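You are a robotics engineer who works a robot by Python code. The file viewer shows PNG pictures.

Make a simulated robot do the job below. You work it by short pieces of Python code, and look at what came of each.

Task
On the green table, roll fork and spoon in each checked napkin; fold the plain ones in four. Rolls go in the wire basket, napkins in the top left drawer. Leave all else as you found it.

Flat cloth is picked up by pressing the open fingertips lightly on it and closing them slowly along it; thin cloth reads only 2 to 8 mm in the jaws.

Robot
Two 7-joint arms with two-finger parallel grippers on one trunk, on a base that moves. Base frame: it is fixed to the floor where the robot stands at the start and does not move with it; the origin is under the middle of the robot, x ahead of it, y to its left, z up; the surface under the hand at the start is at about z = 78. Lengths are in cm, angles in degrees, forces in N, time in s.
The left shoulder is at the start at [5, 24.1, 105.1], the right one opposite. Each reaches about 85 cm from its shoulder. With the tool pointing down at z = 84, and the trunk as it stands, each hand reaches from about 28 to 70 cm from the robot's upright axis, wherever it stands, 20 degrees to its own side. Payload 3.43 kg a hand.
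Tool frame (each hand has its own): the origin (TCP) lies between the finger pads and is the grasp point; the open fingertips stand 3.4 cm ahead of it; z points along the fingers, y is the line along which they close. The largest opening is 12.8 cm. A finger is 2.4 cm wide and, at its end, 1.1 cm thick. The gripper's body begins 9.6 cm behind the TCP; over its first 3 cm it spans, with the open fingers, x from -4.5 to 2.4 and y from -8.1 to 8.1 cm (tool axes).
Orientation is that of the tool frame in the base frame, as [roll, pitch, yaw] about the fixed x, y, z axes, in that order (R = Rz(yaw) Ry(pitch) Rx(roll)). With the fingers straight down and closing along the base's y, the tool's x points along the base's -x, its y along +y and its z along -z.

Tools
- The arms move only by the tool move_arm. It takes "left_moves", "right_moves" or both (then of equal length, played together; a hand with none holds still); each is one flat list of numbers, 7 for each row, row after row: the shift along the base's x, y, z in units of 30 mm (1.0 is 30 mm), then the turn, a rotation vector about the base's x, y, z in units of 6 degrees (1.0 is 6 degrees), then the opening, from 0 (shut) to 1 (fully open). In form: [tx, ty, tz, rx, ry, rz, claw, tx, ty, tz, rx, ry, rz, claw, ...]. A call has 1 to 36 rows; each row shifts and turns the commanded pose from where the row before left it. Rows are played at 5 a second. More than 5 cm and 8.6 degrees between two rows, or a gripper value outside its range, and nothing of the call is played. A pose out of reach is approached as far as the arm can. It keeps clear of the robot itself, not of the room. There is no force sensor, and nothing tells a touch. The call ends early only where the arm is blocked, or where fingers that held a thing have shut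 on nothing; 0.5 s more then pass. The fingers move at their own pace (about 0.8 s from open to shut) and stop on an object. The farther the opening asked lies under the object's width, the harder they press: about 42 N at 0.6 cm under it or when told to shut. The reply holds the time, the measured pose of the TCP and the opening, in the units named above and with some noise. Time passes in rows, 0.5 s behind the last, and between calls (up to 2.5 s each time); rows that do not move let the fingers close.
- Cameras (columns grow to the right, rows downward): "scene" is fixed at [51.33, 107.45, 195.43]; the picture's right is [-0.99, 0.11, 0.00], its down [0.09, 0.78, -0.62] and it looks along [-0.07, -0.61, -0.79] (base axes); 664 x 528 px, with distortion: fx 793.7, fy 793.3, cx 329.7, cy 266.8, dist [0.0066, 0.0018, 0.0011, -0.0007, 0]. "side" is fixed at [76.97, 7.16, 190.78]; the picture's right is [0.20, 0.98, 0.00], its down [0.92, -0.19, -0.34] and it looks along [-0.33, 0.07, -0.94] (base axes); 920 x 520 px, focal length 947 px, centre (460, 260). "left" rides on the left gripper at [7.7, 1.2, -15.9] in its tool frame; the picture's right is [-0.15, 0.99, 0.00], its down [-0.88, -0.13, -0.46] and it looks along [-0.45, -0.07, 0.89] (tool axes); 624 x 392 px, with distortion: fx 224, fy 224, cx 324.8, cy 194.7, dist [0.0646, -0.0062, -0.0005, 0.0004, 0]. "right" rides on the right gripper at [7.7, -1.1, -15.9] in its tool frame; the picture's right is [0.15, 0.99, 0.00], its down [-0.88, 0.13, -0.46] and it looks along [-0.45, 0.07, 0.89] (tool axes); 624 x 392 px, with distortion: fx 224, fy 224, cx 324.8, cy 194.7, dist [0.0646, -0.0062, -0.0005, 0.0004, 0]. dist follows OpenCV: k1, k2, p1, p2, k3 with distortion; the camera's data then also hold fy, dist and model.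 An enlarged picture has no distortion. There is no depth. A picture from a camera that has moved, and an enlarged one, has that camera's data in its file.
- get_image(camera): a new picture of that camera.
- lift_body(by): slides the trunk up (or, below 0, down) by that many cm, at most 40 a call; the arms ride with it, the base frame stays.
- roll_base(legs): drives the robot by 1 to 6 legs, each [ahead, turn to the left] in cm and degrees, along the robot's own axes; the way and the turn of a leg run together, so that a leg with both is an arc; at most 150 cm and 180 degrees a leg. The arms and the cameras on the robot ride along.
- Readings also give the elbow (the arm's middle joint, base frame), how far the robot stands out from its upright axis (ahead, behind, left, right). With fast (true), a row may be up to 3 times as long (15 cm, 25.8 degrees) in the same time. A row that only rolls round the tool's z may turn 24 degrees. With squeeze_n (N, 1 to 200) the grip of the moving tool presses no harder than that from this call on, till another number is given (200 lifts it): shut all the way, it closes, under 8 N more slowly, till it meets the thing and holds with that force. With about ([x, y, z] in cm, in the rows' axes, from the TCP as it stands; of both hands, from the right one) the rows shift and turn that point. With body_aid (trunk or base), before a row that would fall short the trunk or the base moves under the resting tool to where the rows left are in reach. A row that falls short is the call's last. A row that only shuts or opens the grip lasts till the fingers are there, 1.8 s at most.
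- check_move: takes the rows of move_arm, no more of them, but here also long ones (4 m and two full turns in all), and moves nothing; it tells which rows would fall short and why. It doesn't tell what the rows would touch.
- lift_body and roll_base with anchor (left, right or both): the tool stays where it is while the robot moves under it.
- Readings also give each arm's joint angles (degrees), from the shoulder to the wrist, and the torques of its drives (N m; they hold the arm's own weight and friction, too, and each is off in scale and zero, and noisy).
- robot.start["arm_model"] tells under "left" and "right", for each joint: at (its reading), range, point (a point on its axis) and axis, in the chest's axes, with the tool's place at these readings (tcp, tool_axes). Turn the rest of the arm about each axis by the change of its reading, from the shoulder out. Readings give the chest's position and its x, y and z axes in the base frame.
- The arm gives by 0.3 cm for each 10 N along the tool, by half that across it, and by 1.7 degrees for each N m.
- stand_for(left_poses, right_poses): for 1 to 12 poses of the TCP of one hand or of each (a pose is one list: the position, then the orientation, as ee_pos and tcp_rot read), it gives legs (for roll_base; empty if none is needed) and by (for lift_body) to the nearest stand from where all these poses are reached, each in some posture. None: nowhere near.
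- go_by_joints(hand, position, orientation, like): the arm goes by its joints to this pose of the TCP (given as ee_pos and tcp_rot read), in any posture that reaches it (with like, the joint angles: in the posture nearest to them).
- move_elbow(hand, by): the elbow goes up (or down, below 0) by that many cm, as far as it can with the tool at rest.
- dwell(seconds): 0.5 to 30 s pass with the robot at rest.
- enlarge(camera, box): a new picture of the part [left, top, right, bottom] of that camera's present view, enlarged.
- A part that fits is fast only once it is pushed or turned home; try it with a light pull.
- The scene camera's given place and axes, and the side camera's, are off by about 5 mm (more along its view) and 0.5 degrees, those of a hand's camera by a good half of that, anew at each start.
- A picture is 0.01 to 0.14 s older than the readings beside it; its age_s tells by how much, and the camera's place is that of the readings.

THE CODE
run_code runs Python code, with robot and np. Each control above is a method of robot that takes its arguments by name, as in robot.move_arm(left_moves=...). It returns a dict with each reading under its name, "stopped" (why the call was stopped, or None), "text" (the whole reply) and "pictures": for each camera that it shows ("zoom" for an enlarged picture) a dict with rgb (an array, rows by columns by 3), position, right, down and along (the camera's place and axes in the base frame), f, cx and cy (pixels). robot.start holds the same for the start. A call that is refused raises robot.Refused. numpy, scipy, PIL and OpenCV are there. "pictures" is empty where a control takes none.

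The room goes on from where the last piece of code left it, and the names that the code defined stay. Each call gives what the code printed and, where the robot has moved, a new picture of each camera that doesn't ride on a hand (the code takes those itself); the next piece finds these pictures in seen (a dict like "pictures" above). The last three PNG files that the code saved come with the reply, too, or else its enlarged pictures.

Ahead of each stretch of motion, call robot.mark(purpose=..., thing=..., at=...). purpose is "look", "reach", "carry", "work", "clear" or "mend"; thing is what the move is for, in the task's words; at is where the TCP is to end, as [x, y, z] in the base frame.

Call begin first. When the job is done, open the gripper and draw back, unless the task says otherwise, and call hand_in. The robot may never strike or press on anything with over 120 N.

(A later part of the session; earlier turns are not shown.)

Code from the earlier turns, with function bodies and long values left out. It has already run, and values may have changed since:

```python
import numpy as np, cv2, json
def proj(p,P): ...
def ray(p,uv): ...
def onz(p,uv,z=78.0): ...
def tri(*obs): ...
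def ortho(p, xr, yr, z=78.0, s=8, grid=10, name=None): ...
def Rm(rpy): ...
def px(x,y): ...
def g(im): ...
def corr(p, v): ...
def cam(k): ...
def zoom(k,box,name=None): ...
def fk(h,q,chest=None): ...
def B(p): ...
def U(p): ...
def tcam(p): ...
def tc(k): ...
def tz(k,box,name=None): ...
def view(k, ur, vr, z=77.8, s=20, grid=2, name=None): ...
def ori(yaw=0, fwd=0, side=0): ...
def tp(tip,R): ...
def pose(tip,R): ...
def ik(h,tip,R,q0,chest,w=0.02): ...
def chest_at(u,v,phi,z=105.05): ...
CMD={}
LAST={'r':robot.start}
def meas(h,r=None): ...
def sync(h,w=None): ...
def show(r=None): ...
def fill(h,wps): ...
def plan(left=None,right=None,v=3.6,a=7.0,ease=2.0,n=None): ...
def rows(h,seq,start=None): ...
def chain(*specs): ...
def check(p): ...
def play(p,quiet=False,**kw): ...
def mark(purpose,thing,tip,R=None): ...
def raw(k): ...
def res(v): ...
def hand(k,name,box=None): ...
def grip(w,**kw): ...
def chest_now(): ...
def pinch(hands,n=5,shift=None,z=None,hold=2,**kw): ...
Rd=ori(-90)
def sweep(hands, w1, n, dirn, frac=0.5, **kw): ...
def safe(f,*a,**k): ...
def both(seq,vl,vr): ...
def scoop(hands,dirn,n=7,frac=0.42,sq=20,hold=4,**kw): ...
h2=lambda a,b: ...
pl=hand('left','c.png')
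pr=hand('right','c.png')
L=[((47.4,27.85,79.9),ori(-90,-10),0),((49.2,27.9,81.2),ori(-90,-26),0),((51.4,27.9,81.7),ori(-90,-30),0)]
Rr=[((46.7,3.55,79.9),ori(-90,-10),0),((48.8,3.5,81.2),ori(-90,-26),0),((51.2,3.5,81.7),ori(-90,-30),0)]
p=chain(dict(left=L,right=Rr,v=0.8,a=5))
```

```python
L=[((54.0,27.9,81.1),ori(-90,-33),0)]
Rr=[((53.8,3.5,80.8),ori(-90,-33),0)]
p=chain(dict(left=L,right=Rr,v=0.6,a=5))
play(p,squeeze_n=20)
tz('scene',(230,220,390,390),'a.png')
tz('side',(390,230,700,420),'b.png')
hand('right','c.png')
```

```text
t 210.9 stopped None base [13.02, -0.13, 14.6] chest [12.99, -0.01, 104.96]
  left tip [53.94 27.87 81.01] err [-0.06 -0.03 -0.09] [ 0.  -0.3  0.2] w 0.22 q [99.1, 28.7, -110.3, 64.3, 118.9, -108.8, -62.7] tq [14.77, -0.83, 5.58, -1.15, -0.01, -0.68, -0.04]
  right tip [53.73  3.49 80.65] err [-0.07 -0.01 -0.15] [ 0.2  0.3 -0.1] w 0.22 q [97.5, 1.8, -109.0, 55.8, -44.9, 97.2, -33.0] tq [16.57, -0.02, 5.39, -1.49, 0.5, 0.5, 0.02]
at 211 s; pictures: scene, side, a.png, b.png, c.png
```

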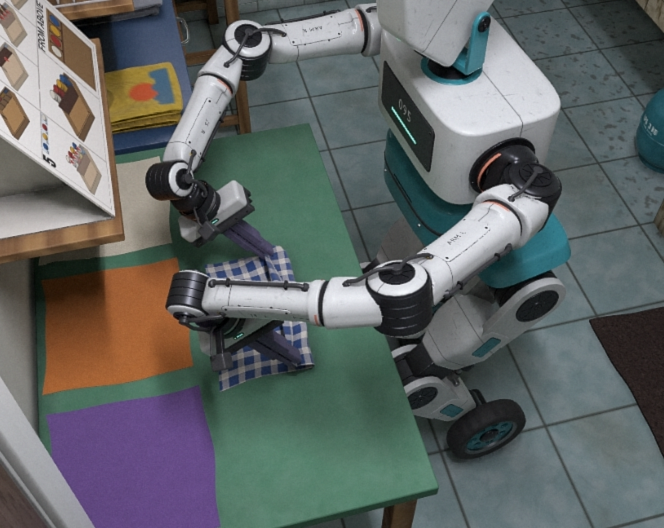

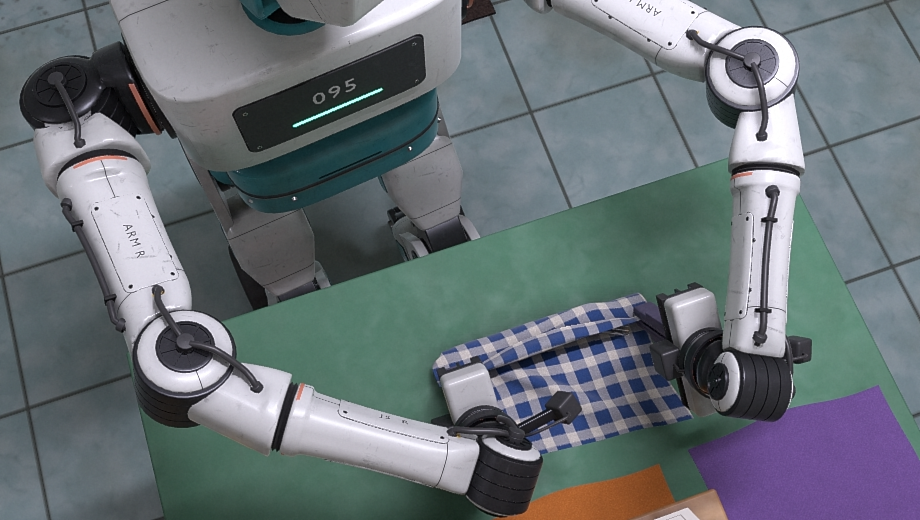

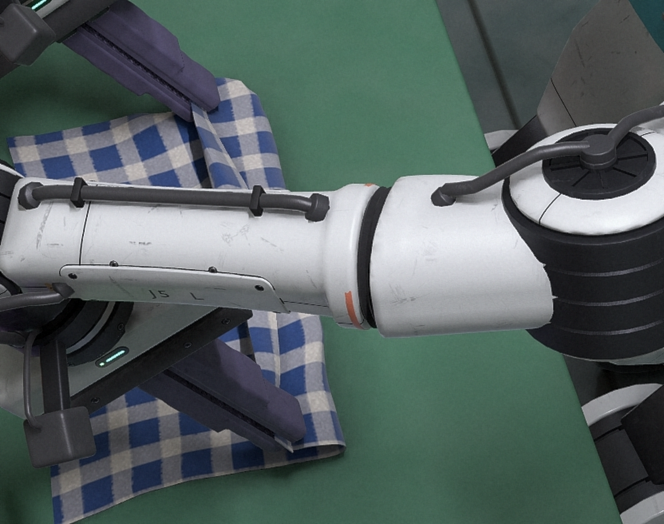

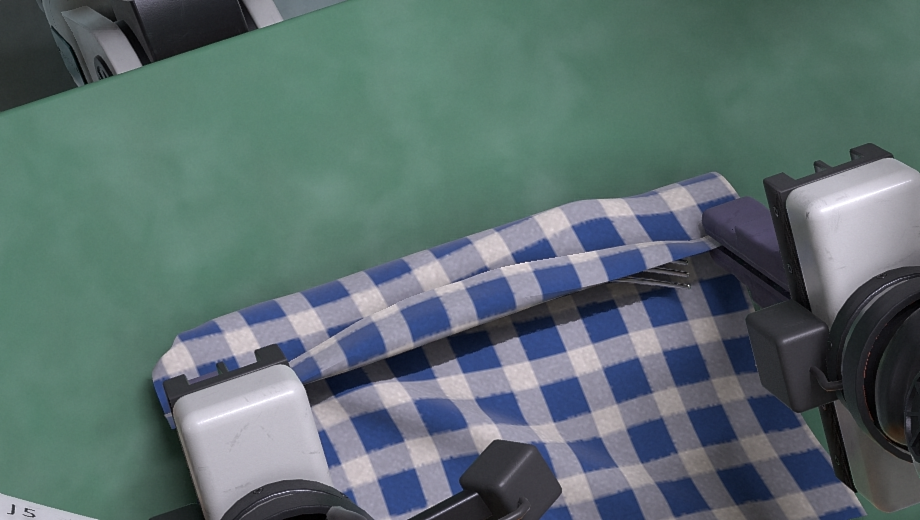

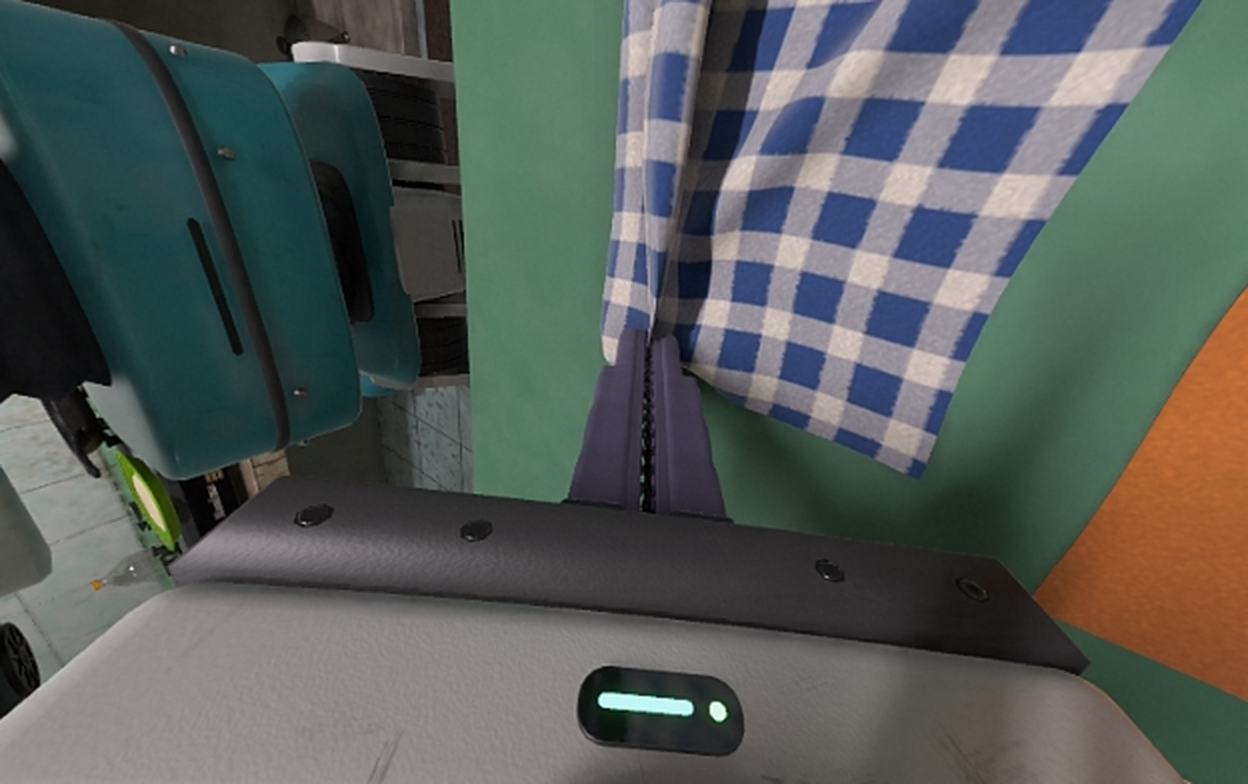

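```python
p2=view('side',(44,70),(-2,36),79.5,26,grid=1,name='b.png')
hand('left','c.png')
```

```text
at 211 s; pictures: b.png, c.png
```

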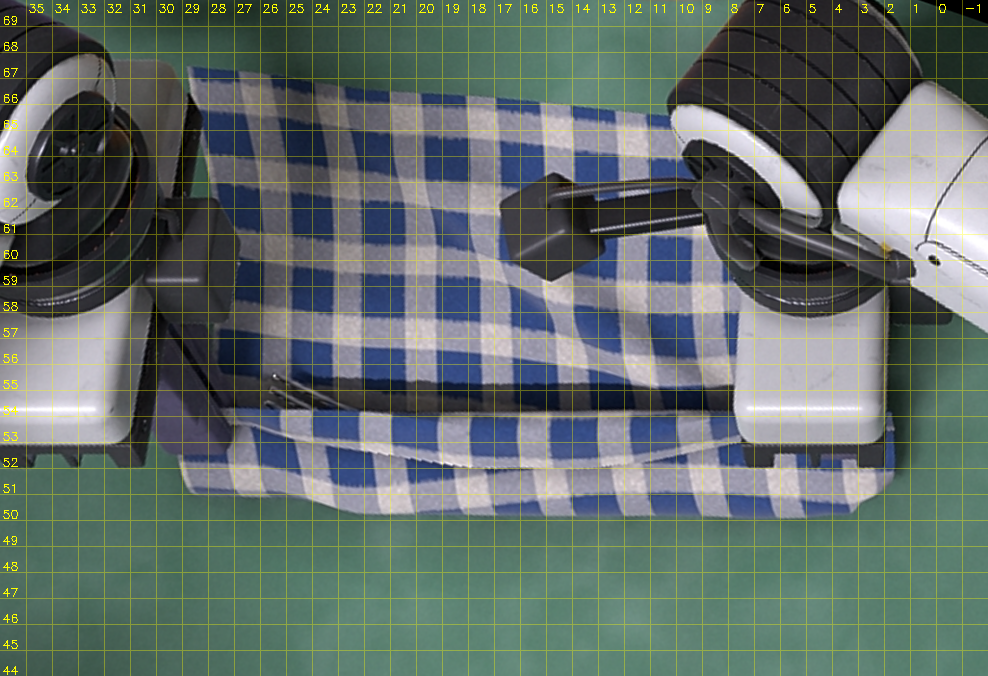

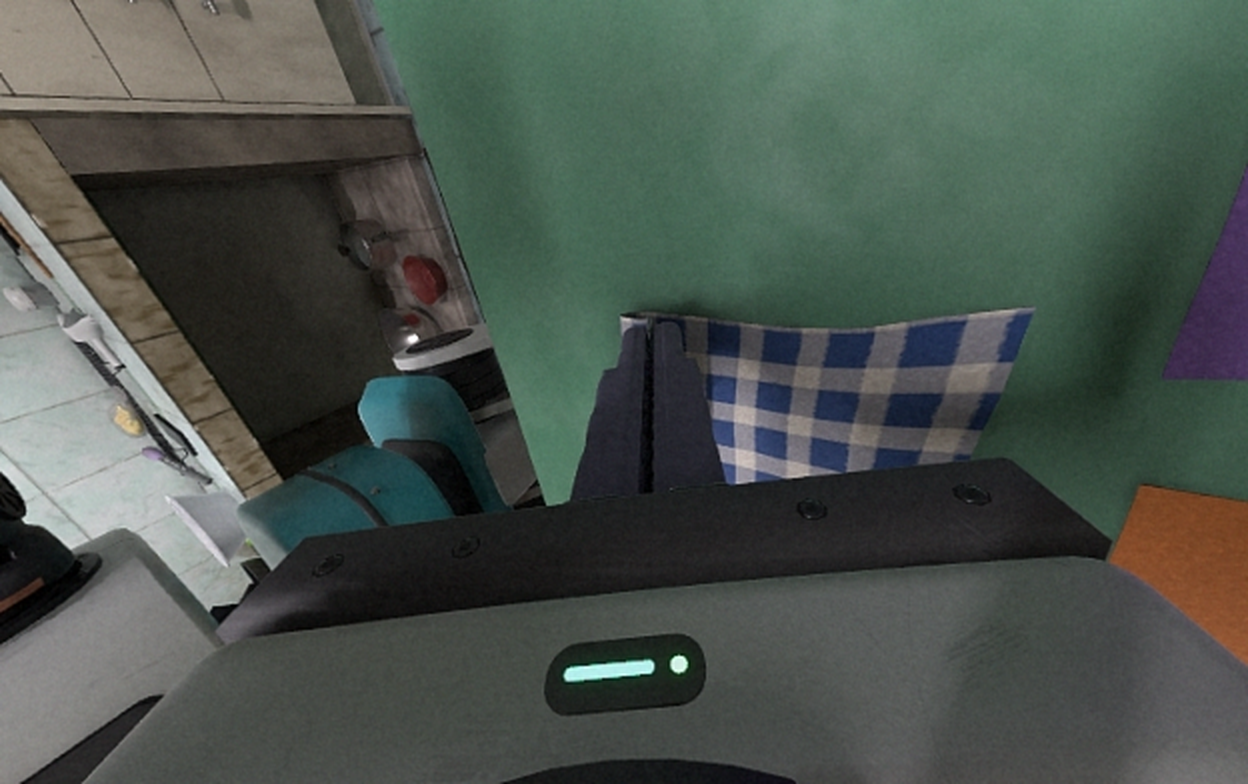

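```python
p=chain(dict(left=[((54.4,27.9,80.1),ori(-90,-22),0)],right=[((54.4,3.5,79.3),ori(-90,-22),0)],n=4),
        dict(left=[((54.4,27.9,80.1),ori(-90,-22),2.4)],right=[((54.4,3.5,79.3),ori(-90,-22),2.4)],n=1),
        dict(left=[((55.4,27.9,79.9),ori(-90,-18),2.4)],right=[((55.4,3.5,79.3),ori(-90,-18),2.4)],n=3),
        dict(left=[((59.5,27.7,79.1),ori(-90,-5),2.6)],right=[((59.5,3.6,78.85),ori(-90,-5),2.6)],n=6))
play(p,quiet=True)
mark('reach','blue checked napkin',(65.3,27.3,77.9),Rd)
p=chain(dict(left=[((65.3,27.3,80.5),Rd,4.4)],right=[((63.85,3.6,80.5),Rd,4.4)],n=4))
play(p)
pl=hand('left','c.png'); pr=hand('right','c.png')
tz('side',(390,230,700,480),'b.png')
p2=view('scene',(44,70),(-2,36),78.6,26,grid=1,name='a.png')
```

```text
t 220.5 stopped None base [13.02, -0.13, 14.6] chest [13.0, -0.0, 104.94]
  left tip [65.21 27.28 80.39] err [-0.09 -0.02 -0.11] [-0.2  0.2 -0.2] w 4.39 q [102.4, 34.7, -106.0, 75.9, 102.3, -84.0, -57.7] tq [15.3, -0.31, 6.32, -1.28, -0.07, 0.0, -0.01]
  right tip [63.8   3.64 80.38] err [-0.05  0.04 -0.12] [0.1 0.1 0.2] w 4.5 q [108.6, 4.6, -114.7, 71.1, -64.0, 75.5, -24.4] tq [15.7, 1.07, 5.68, -2.06, 0.04, -0.01, 0.0]
at 221 s; pictures: scene, side, c.png, b.png, a.png
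```

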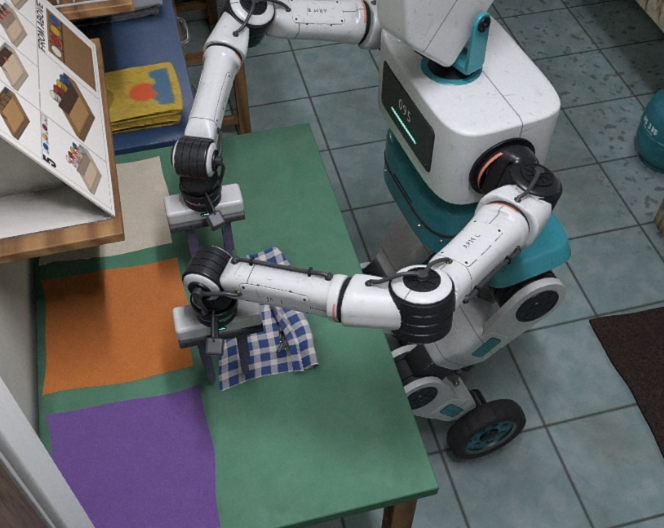

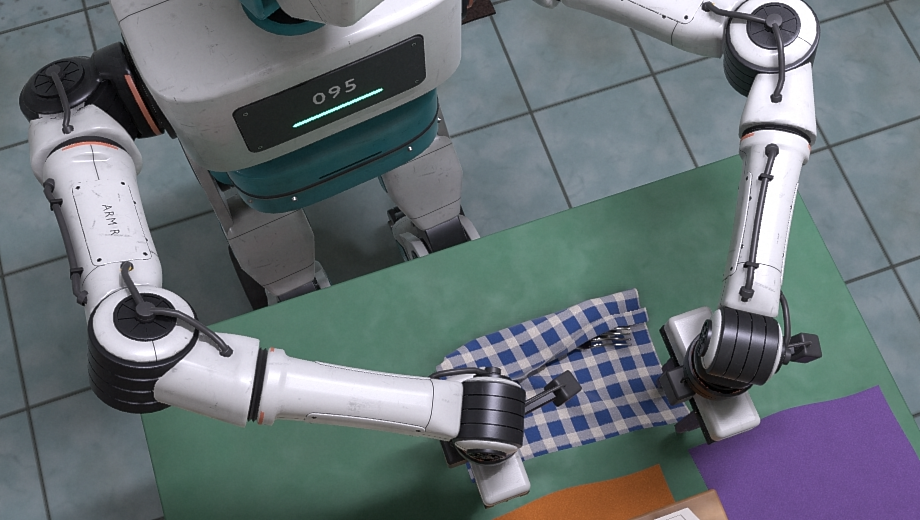

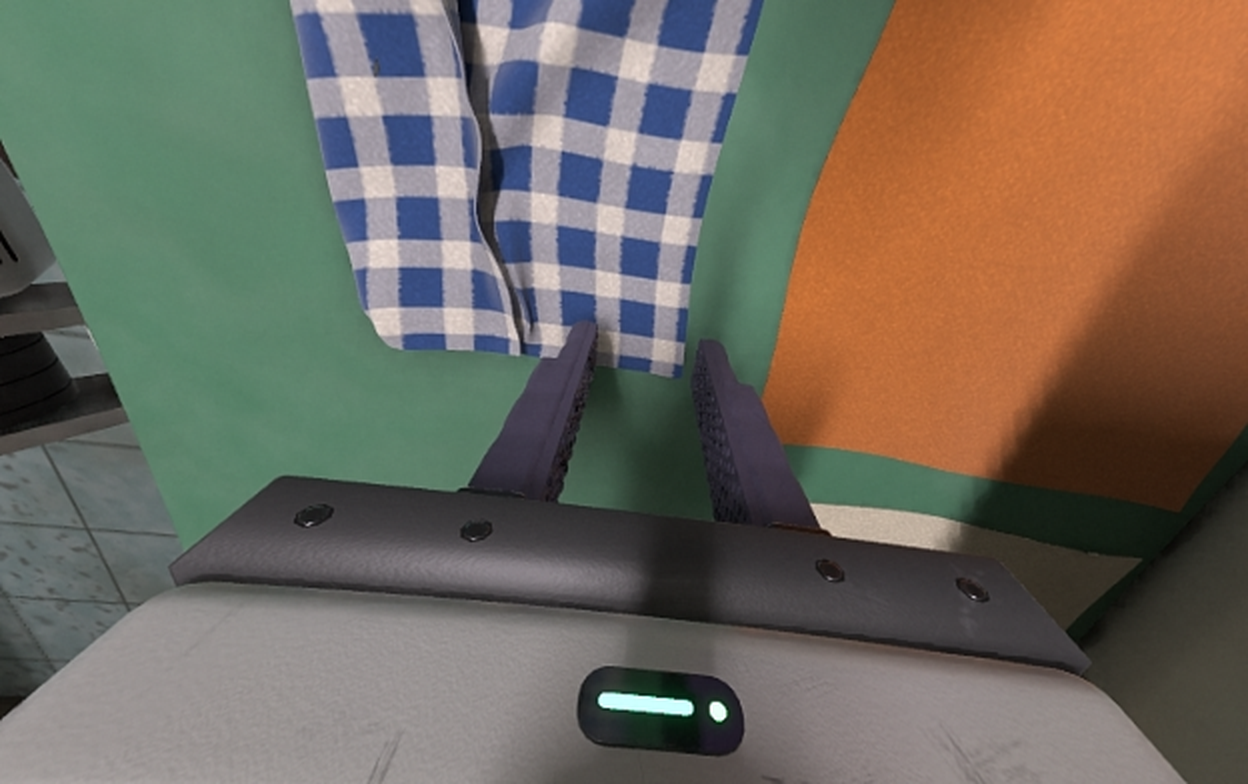

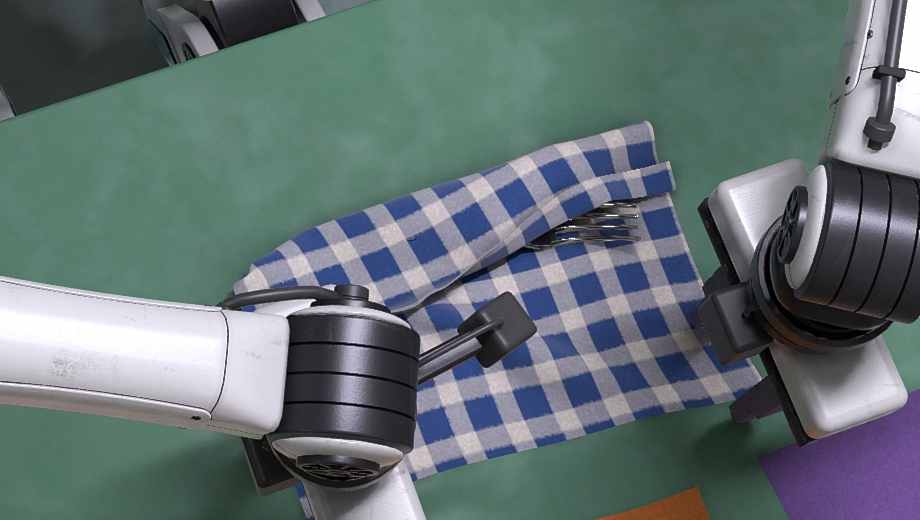

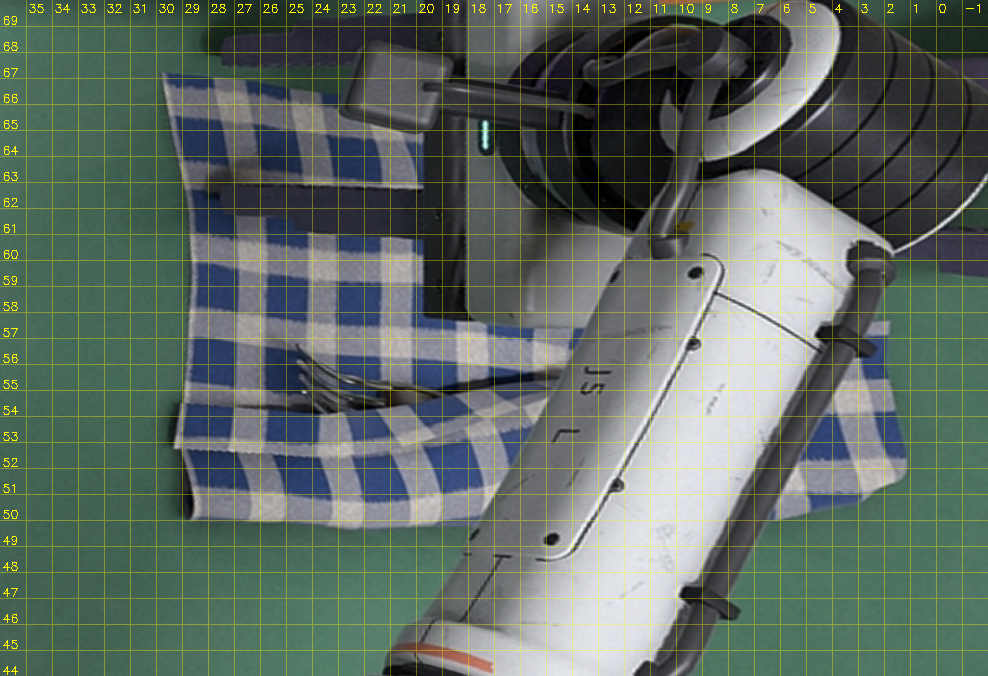

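```python
tz('scene',(255,305,335,385),'a.png')
tz('side',(550,275,670,365),'b.png')
hand('left','c.png')
```

```text
at 221 s; pictures: a.png, b.png, c.png
```

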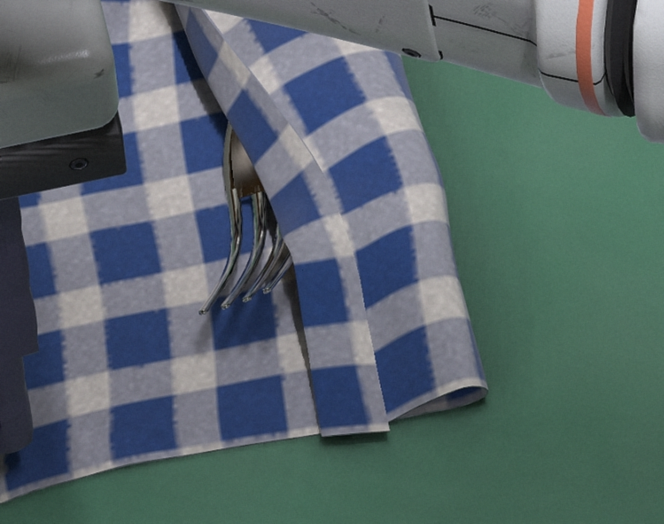

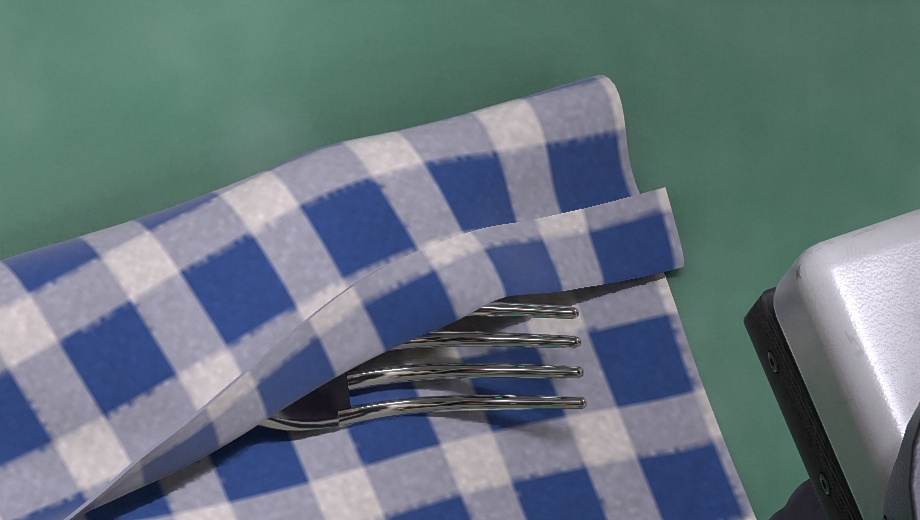

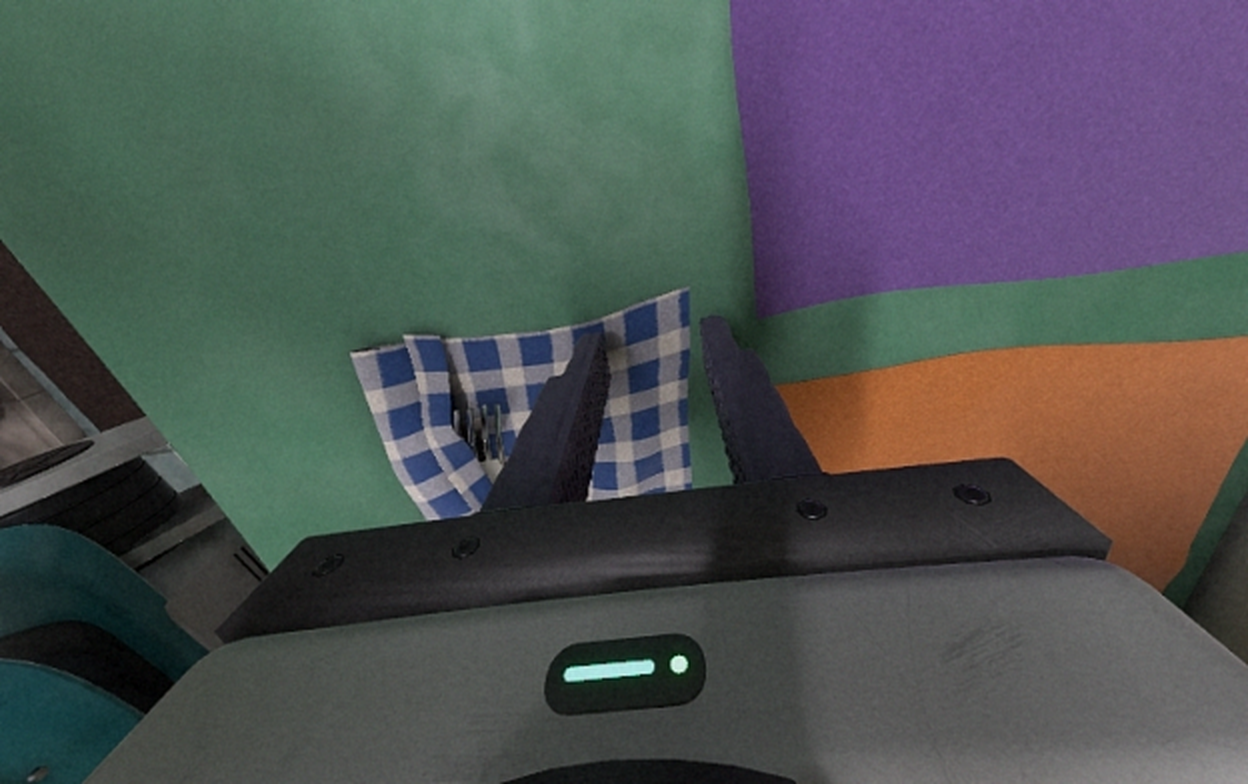

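```python
pl=hand('left','c.png'); pr=hand('right','c.png')
a=ortho(pl,(48,72),(16,34),78.15,30,1,'a.png')
b=ortho(pr,(48,72),(-2,22),78.15,30,1,'b.png')
```

```text
at 221 s; pictures: c.png, a.png, b.png
```

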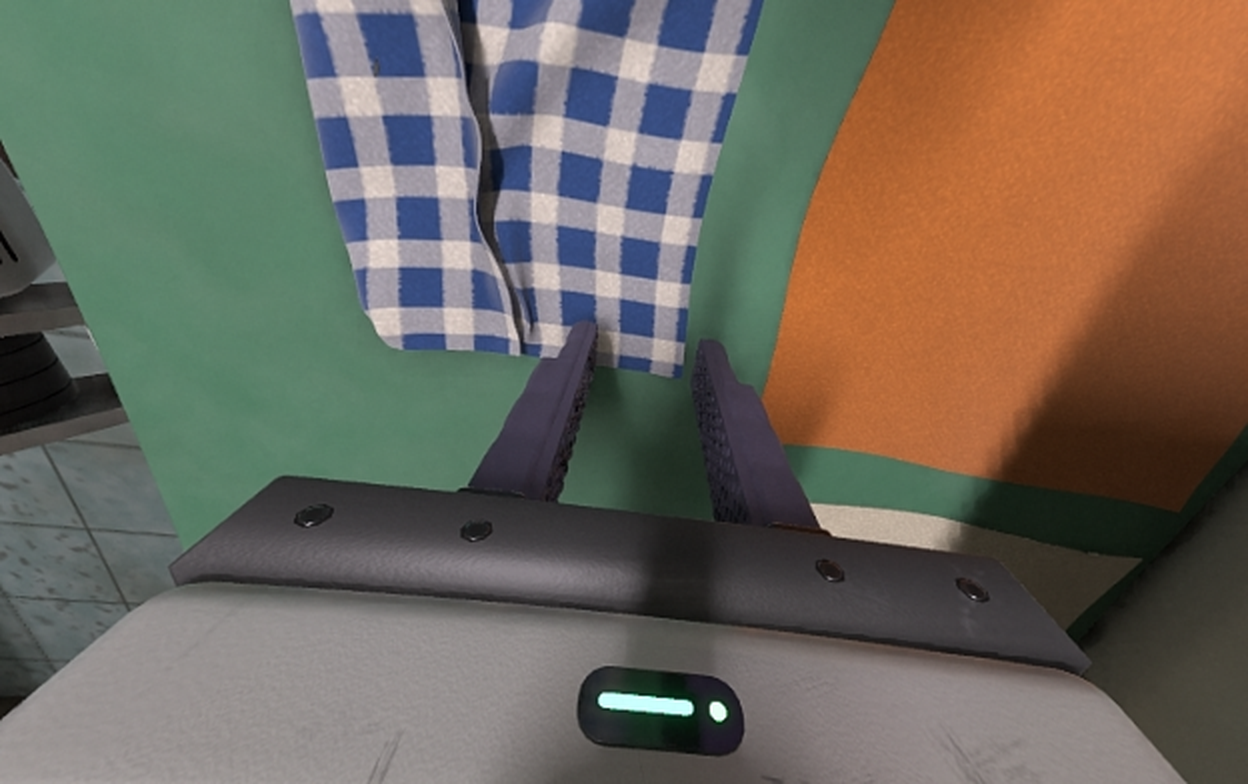

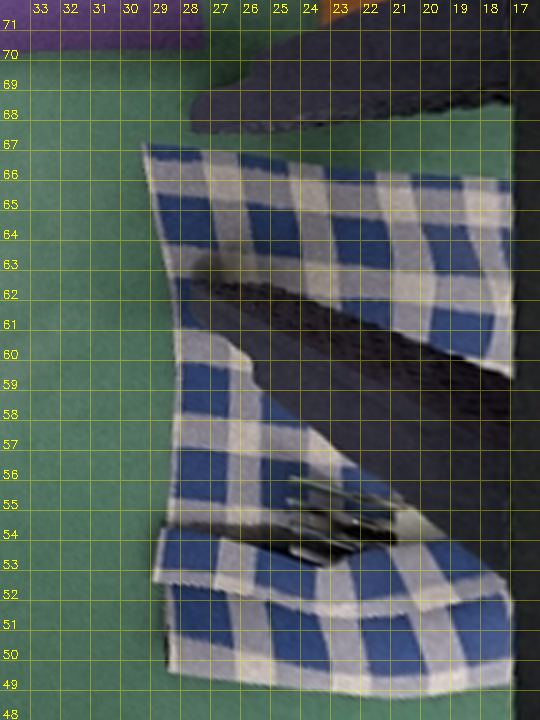

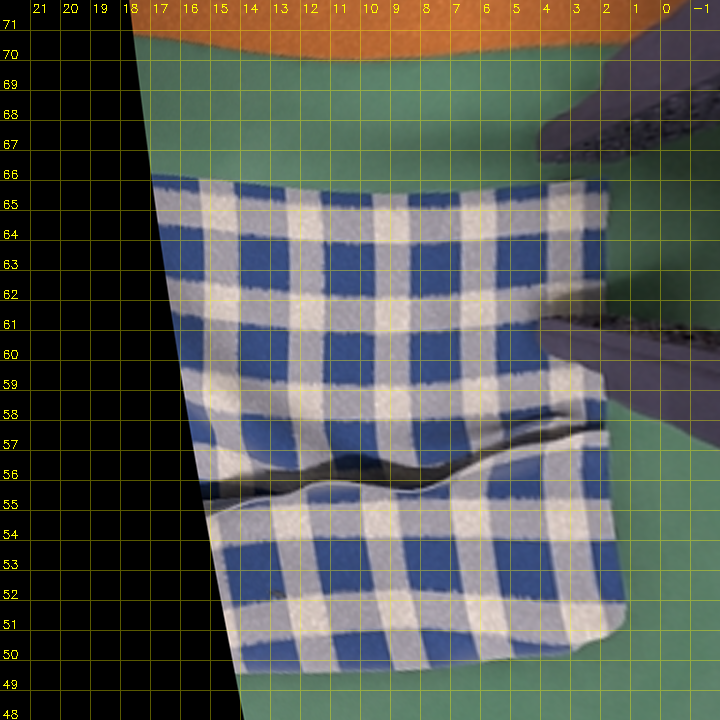

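```python
p=chain(dict(left=[((65.38,27.35,78.5),Rd,4.4)],right=[((64.25,3.6,78.5),Rd,4.4)],n=2),
        dict(left=[((65.38,27.35,77.92),Rd,4.4)],right=[((64.25,3.6,77.95),Rd,4.4)],n=2))
play(p,quiet=True)
scoop(['left','right'],np.array([-1.,0,0]))
r=LAST['r']
print(CMD['left'][0],CMD['right'][0])
hand('right','c.png')
tz('scene',(190,230,350,400),'a.png')
```

```text
t 223.9 stopped None base [13.01, -0.13, 14.6] chest [12.94, -0.03, 104.89]
  left tip [63.46 27.31 78.09] err [-0.08 -0.04  0.11] [-0.1 -0.3 -0.1] w 0.22 q [101.9, 37.6, -108.3, 82.2, 101.0, -80.3, -54.7] tq [12.19, -0.72, 5.79, -0.82, 0.23, 0.07, -0.07]
  right tip [62.34  3.64 78.15] err [-0.06  0.04  0.14] [0.1 0.  0.2] w 0.22 q [108.2, 4.9, -116.9, 75.4, -64.7, 71.6, -21.5] tq [12.63, 0.62, 4.65, -1.7, -0.12, -0.21, 0.01]
[63.532 27.35  77.98 ] [62.402  3.6   78.01 ]
at 224 s; pictures: scene, side, c.png, a.png
```

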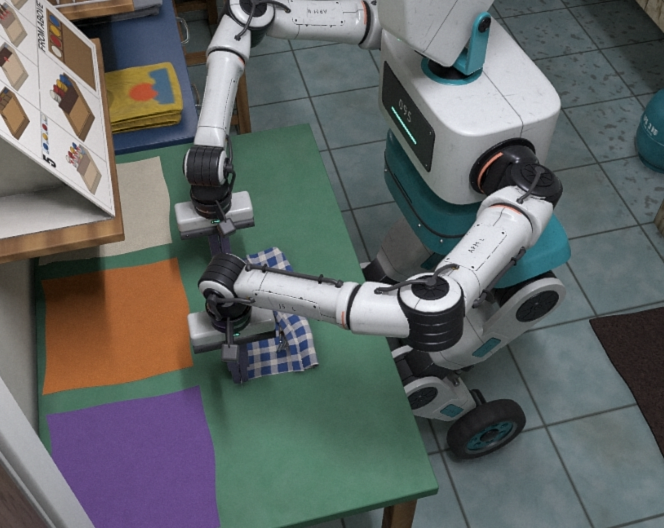

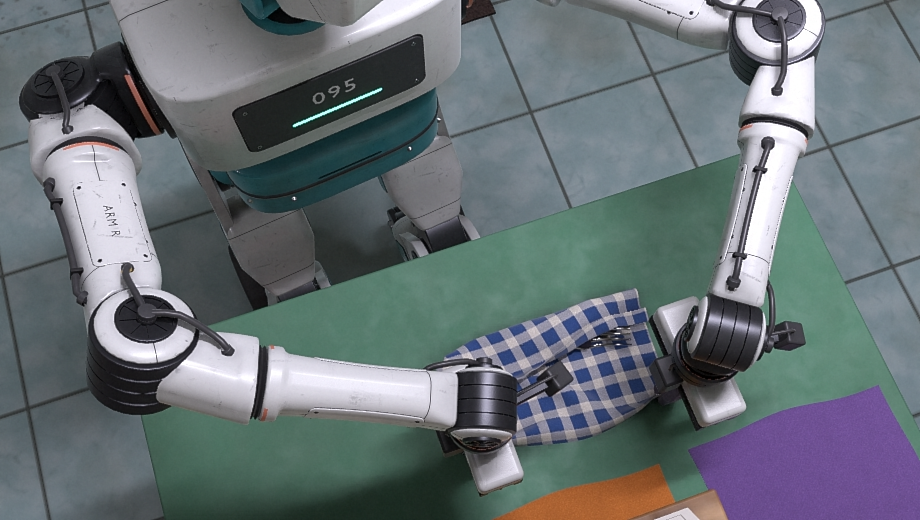

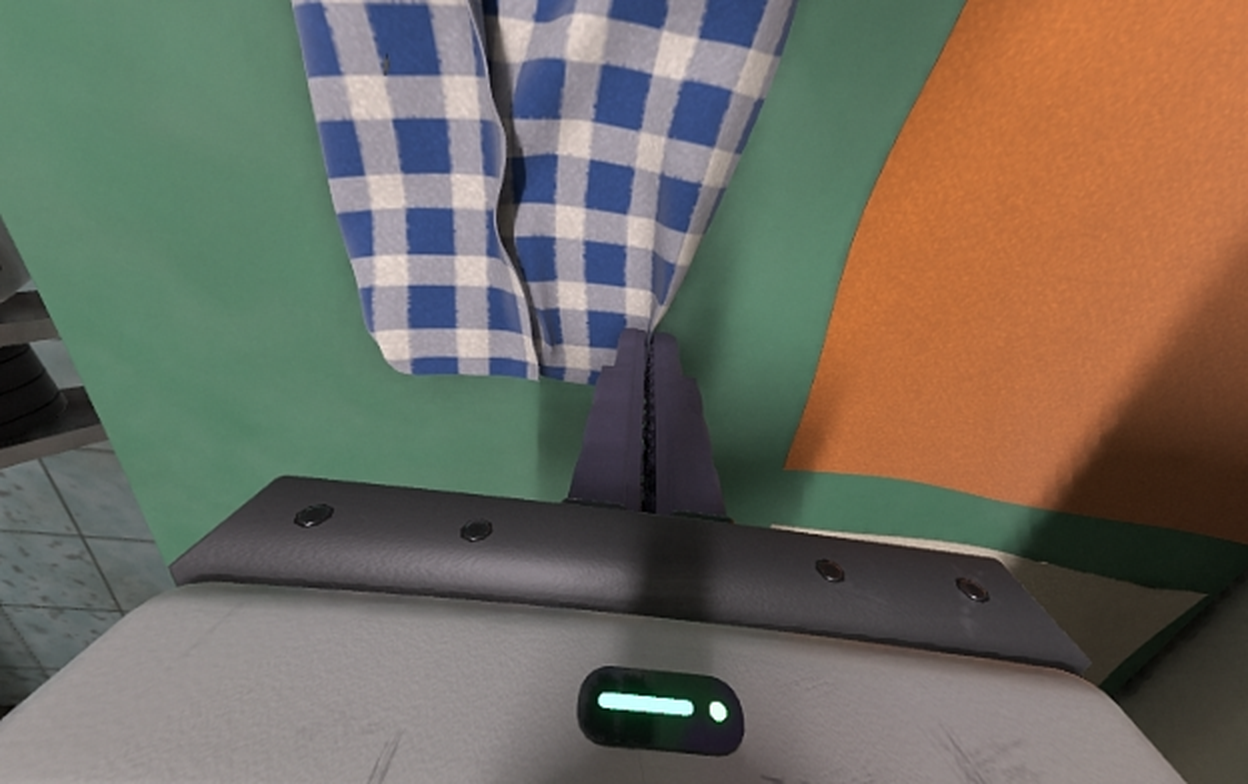

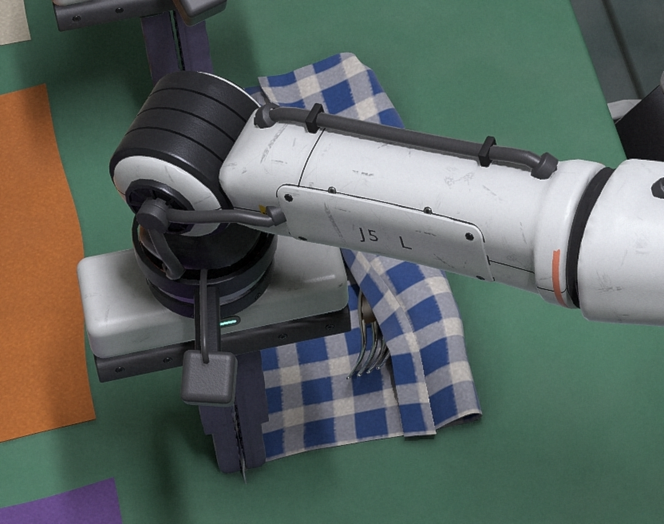

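```python
mark('work','blue checked napkin',(56,27.5,86.2),ori(-90,14))
L=[((62.3,27.5,81),ori(-90,5),0),((59.6,27.55,84.2),ori(-90,10),0),((55.8,27.55,86.2),ori(-90,14),0)]
Rr=[((61.2,3.35,81),ori(-90,5),0),((58.6,3.25,84.1),ori(-90,10),0),((55.0,3.25,85.9),ori(-90,14),0)]
p=chain(dict(left=L,right=Rr,v=1.0,a=5))
print(check(p))
play(p,squeeze_n=20)
hand('right','c.png')
tz('scene',(230,230,370,390),'a.png')
tz('side',(410,240,700,420),'b.png')
```

```text
check: 15 rows; every row is in reach
every row is in reach
t 227.5 stopped None base [13.02, -0.13, 14.6] chest [13.0, -0.01, 104.94]
  left tip [55.72 27.52 86.11] err [-0.08 -0.03 -0.09] [0.2 0.2 0. ] w 0.22 q [115.1, 57.1, -105.6, 116.9, 93.5, -80.7, -38.0] tq [10.4, -2.79, 6.82, -1.51, -0.25, 0.04, -0.01]
  right tip [55.01  3.28 85.81] err [ 0.01  0.03 -0.09] [-0.1  0.5 -0. ] w 0.22 q [126.4, 8.0, -113.9, 104.3, -71.2, 67.6, 4.0] tq [11.72, 2.96, 5.43, -2.83, -0.18, 0.06, -0.04]
at 227 s; pictures: scene, side, c.png, a.png, b.png
```

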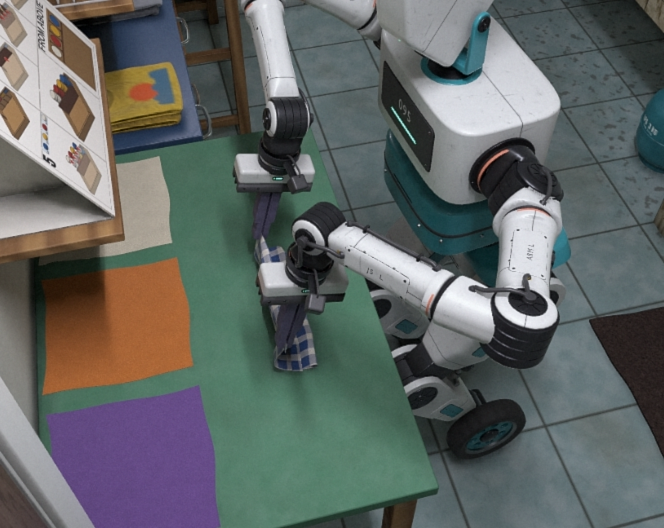

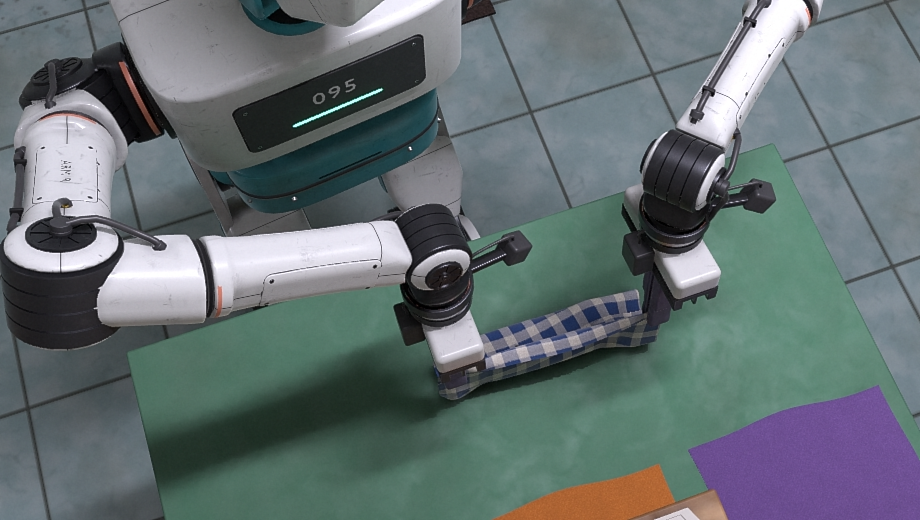

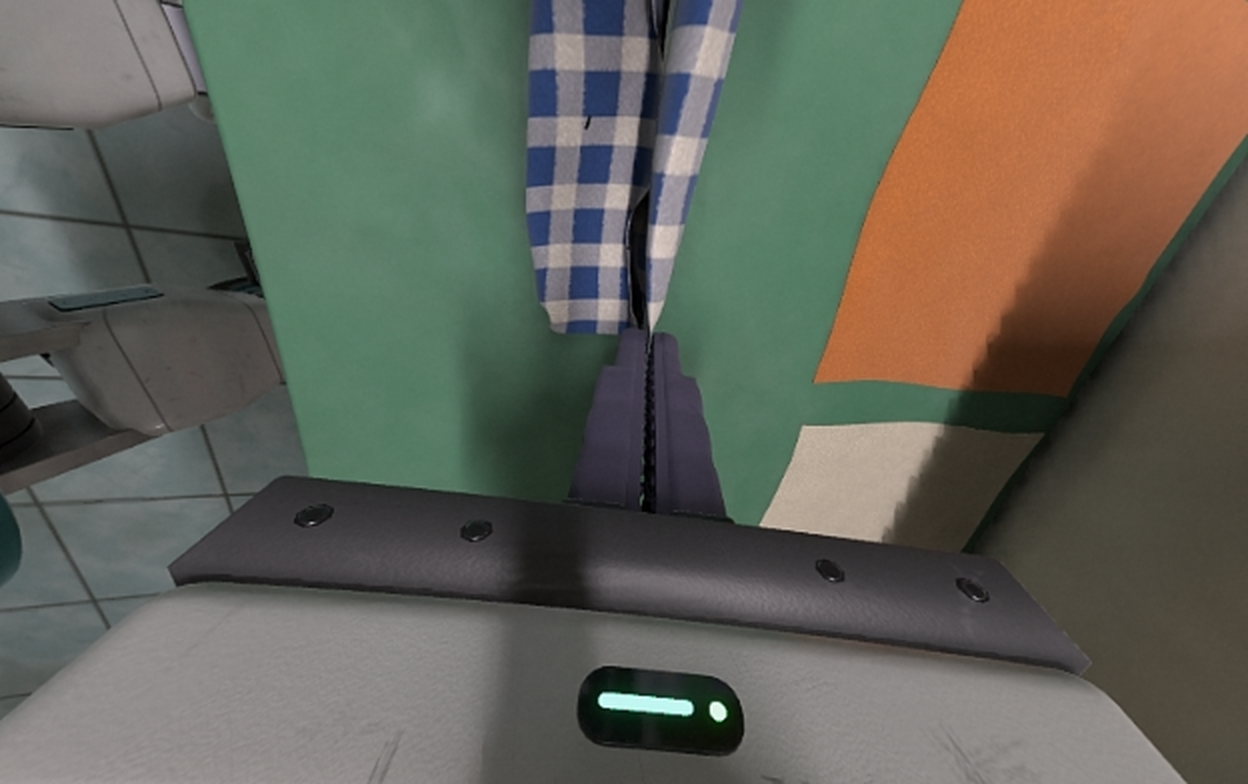

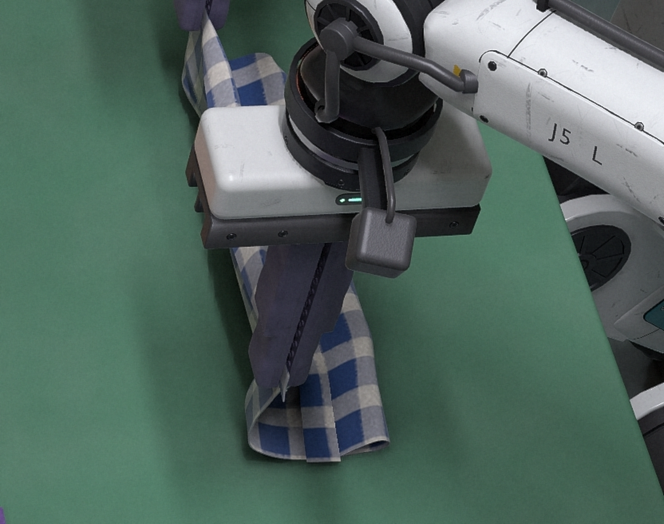

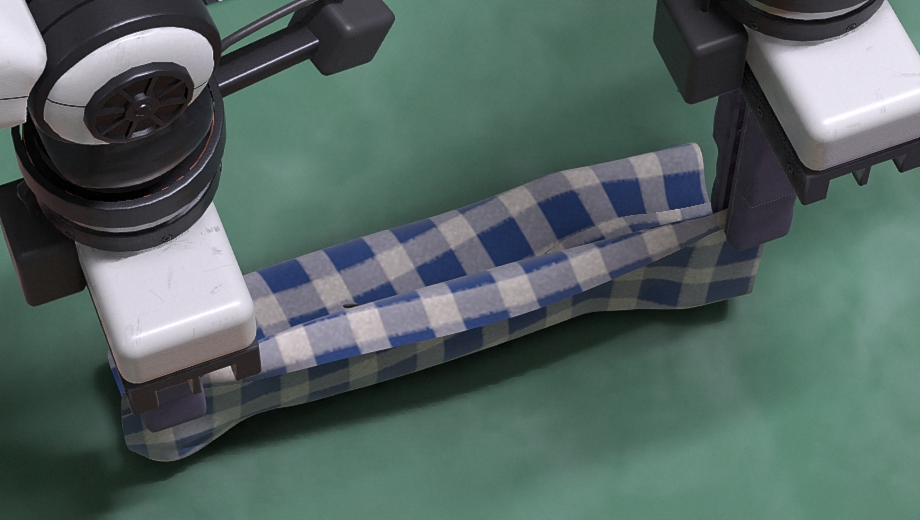

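```python
p=chain(dict(left=[((54.9,27.55,87.3),ori(-90,16),0)],right=[((54.2,3.25,87.1),ori(-90,16),0)],n=3))
play(p,squeeze_n=20)
hand('right','c.png')
tz('scene',(230,230,370,390),'a.png')
p2=view('side',(44,64),(-2,36),79.0,26,grid=1,name='b.png')
```

```text
t 228.6 stopped None base [13.02, -0.13, 14.6] chest [13.0, 0.0, 104.94]
  left tip [54.77 27.55 87.27] err [-0.13 -0.   -0.03] [0.2 0.1 0. ] w 0.22 q [116.6, 59.5, -104.6, 120.5, 92.9, -81.3, -36.5] tq [9.78, -3.29, 6.85, -2.11, -0.37, 0.15, 0.0]
  right tip [54.15  3.26 86.99] err [-0.05  0.01 -0.11] [ 0.   0.4 -0. ] w 0.22 q [128.9, 8.0, -112.9, 107.0, -71.8, 67.7, 6.8] tq [11.71, 2.1, 5.3, -2.59, -0.2, 0.17, 0.05]
at 230 s; pictures: scene, side, c.png, a.png, b.png
```

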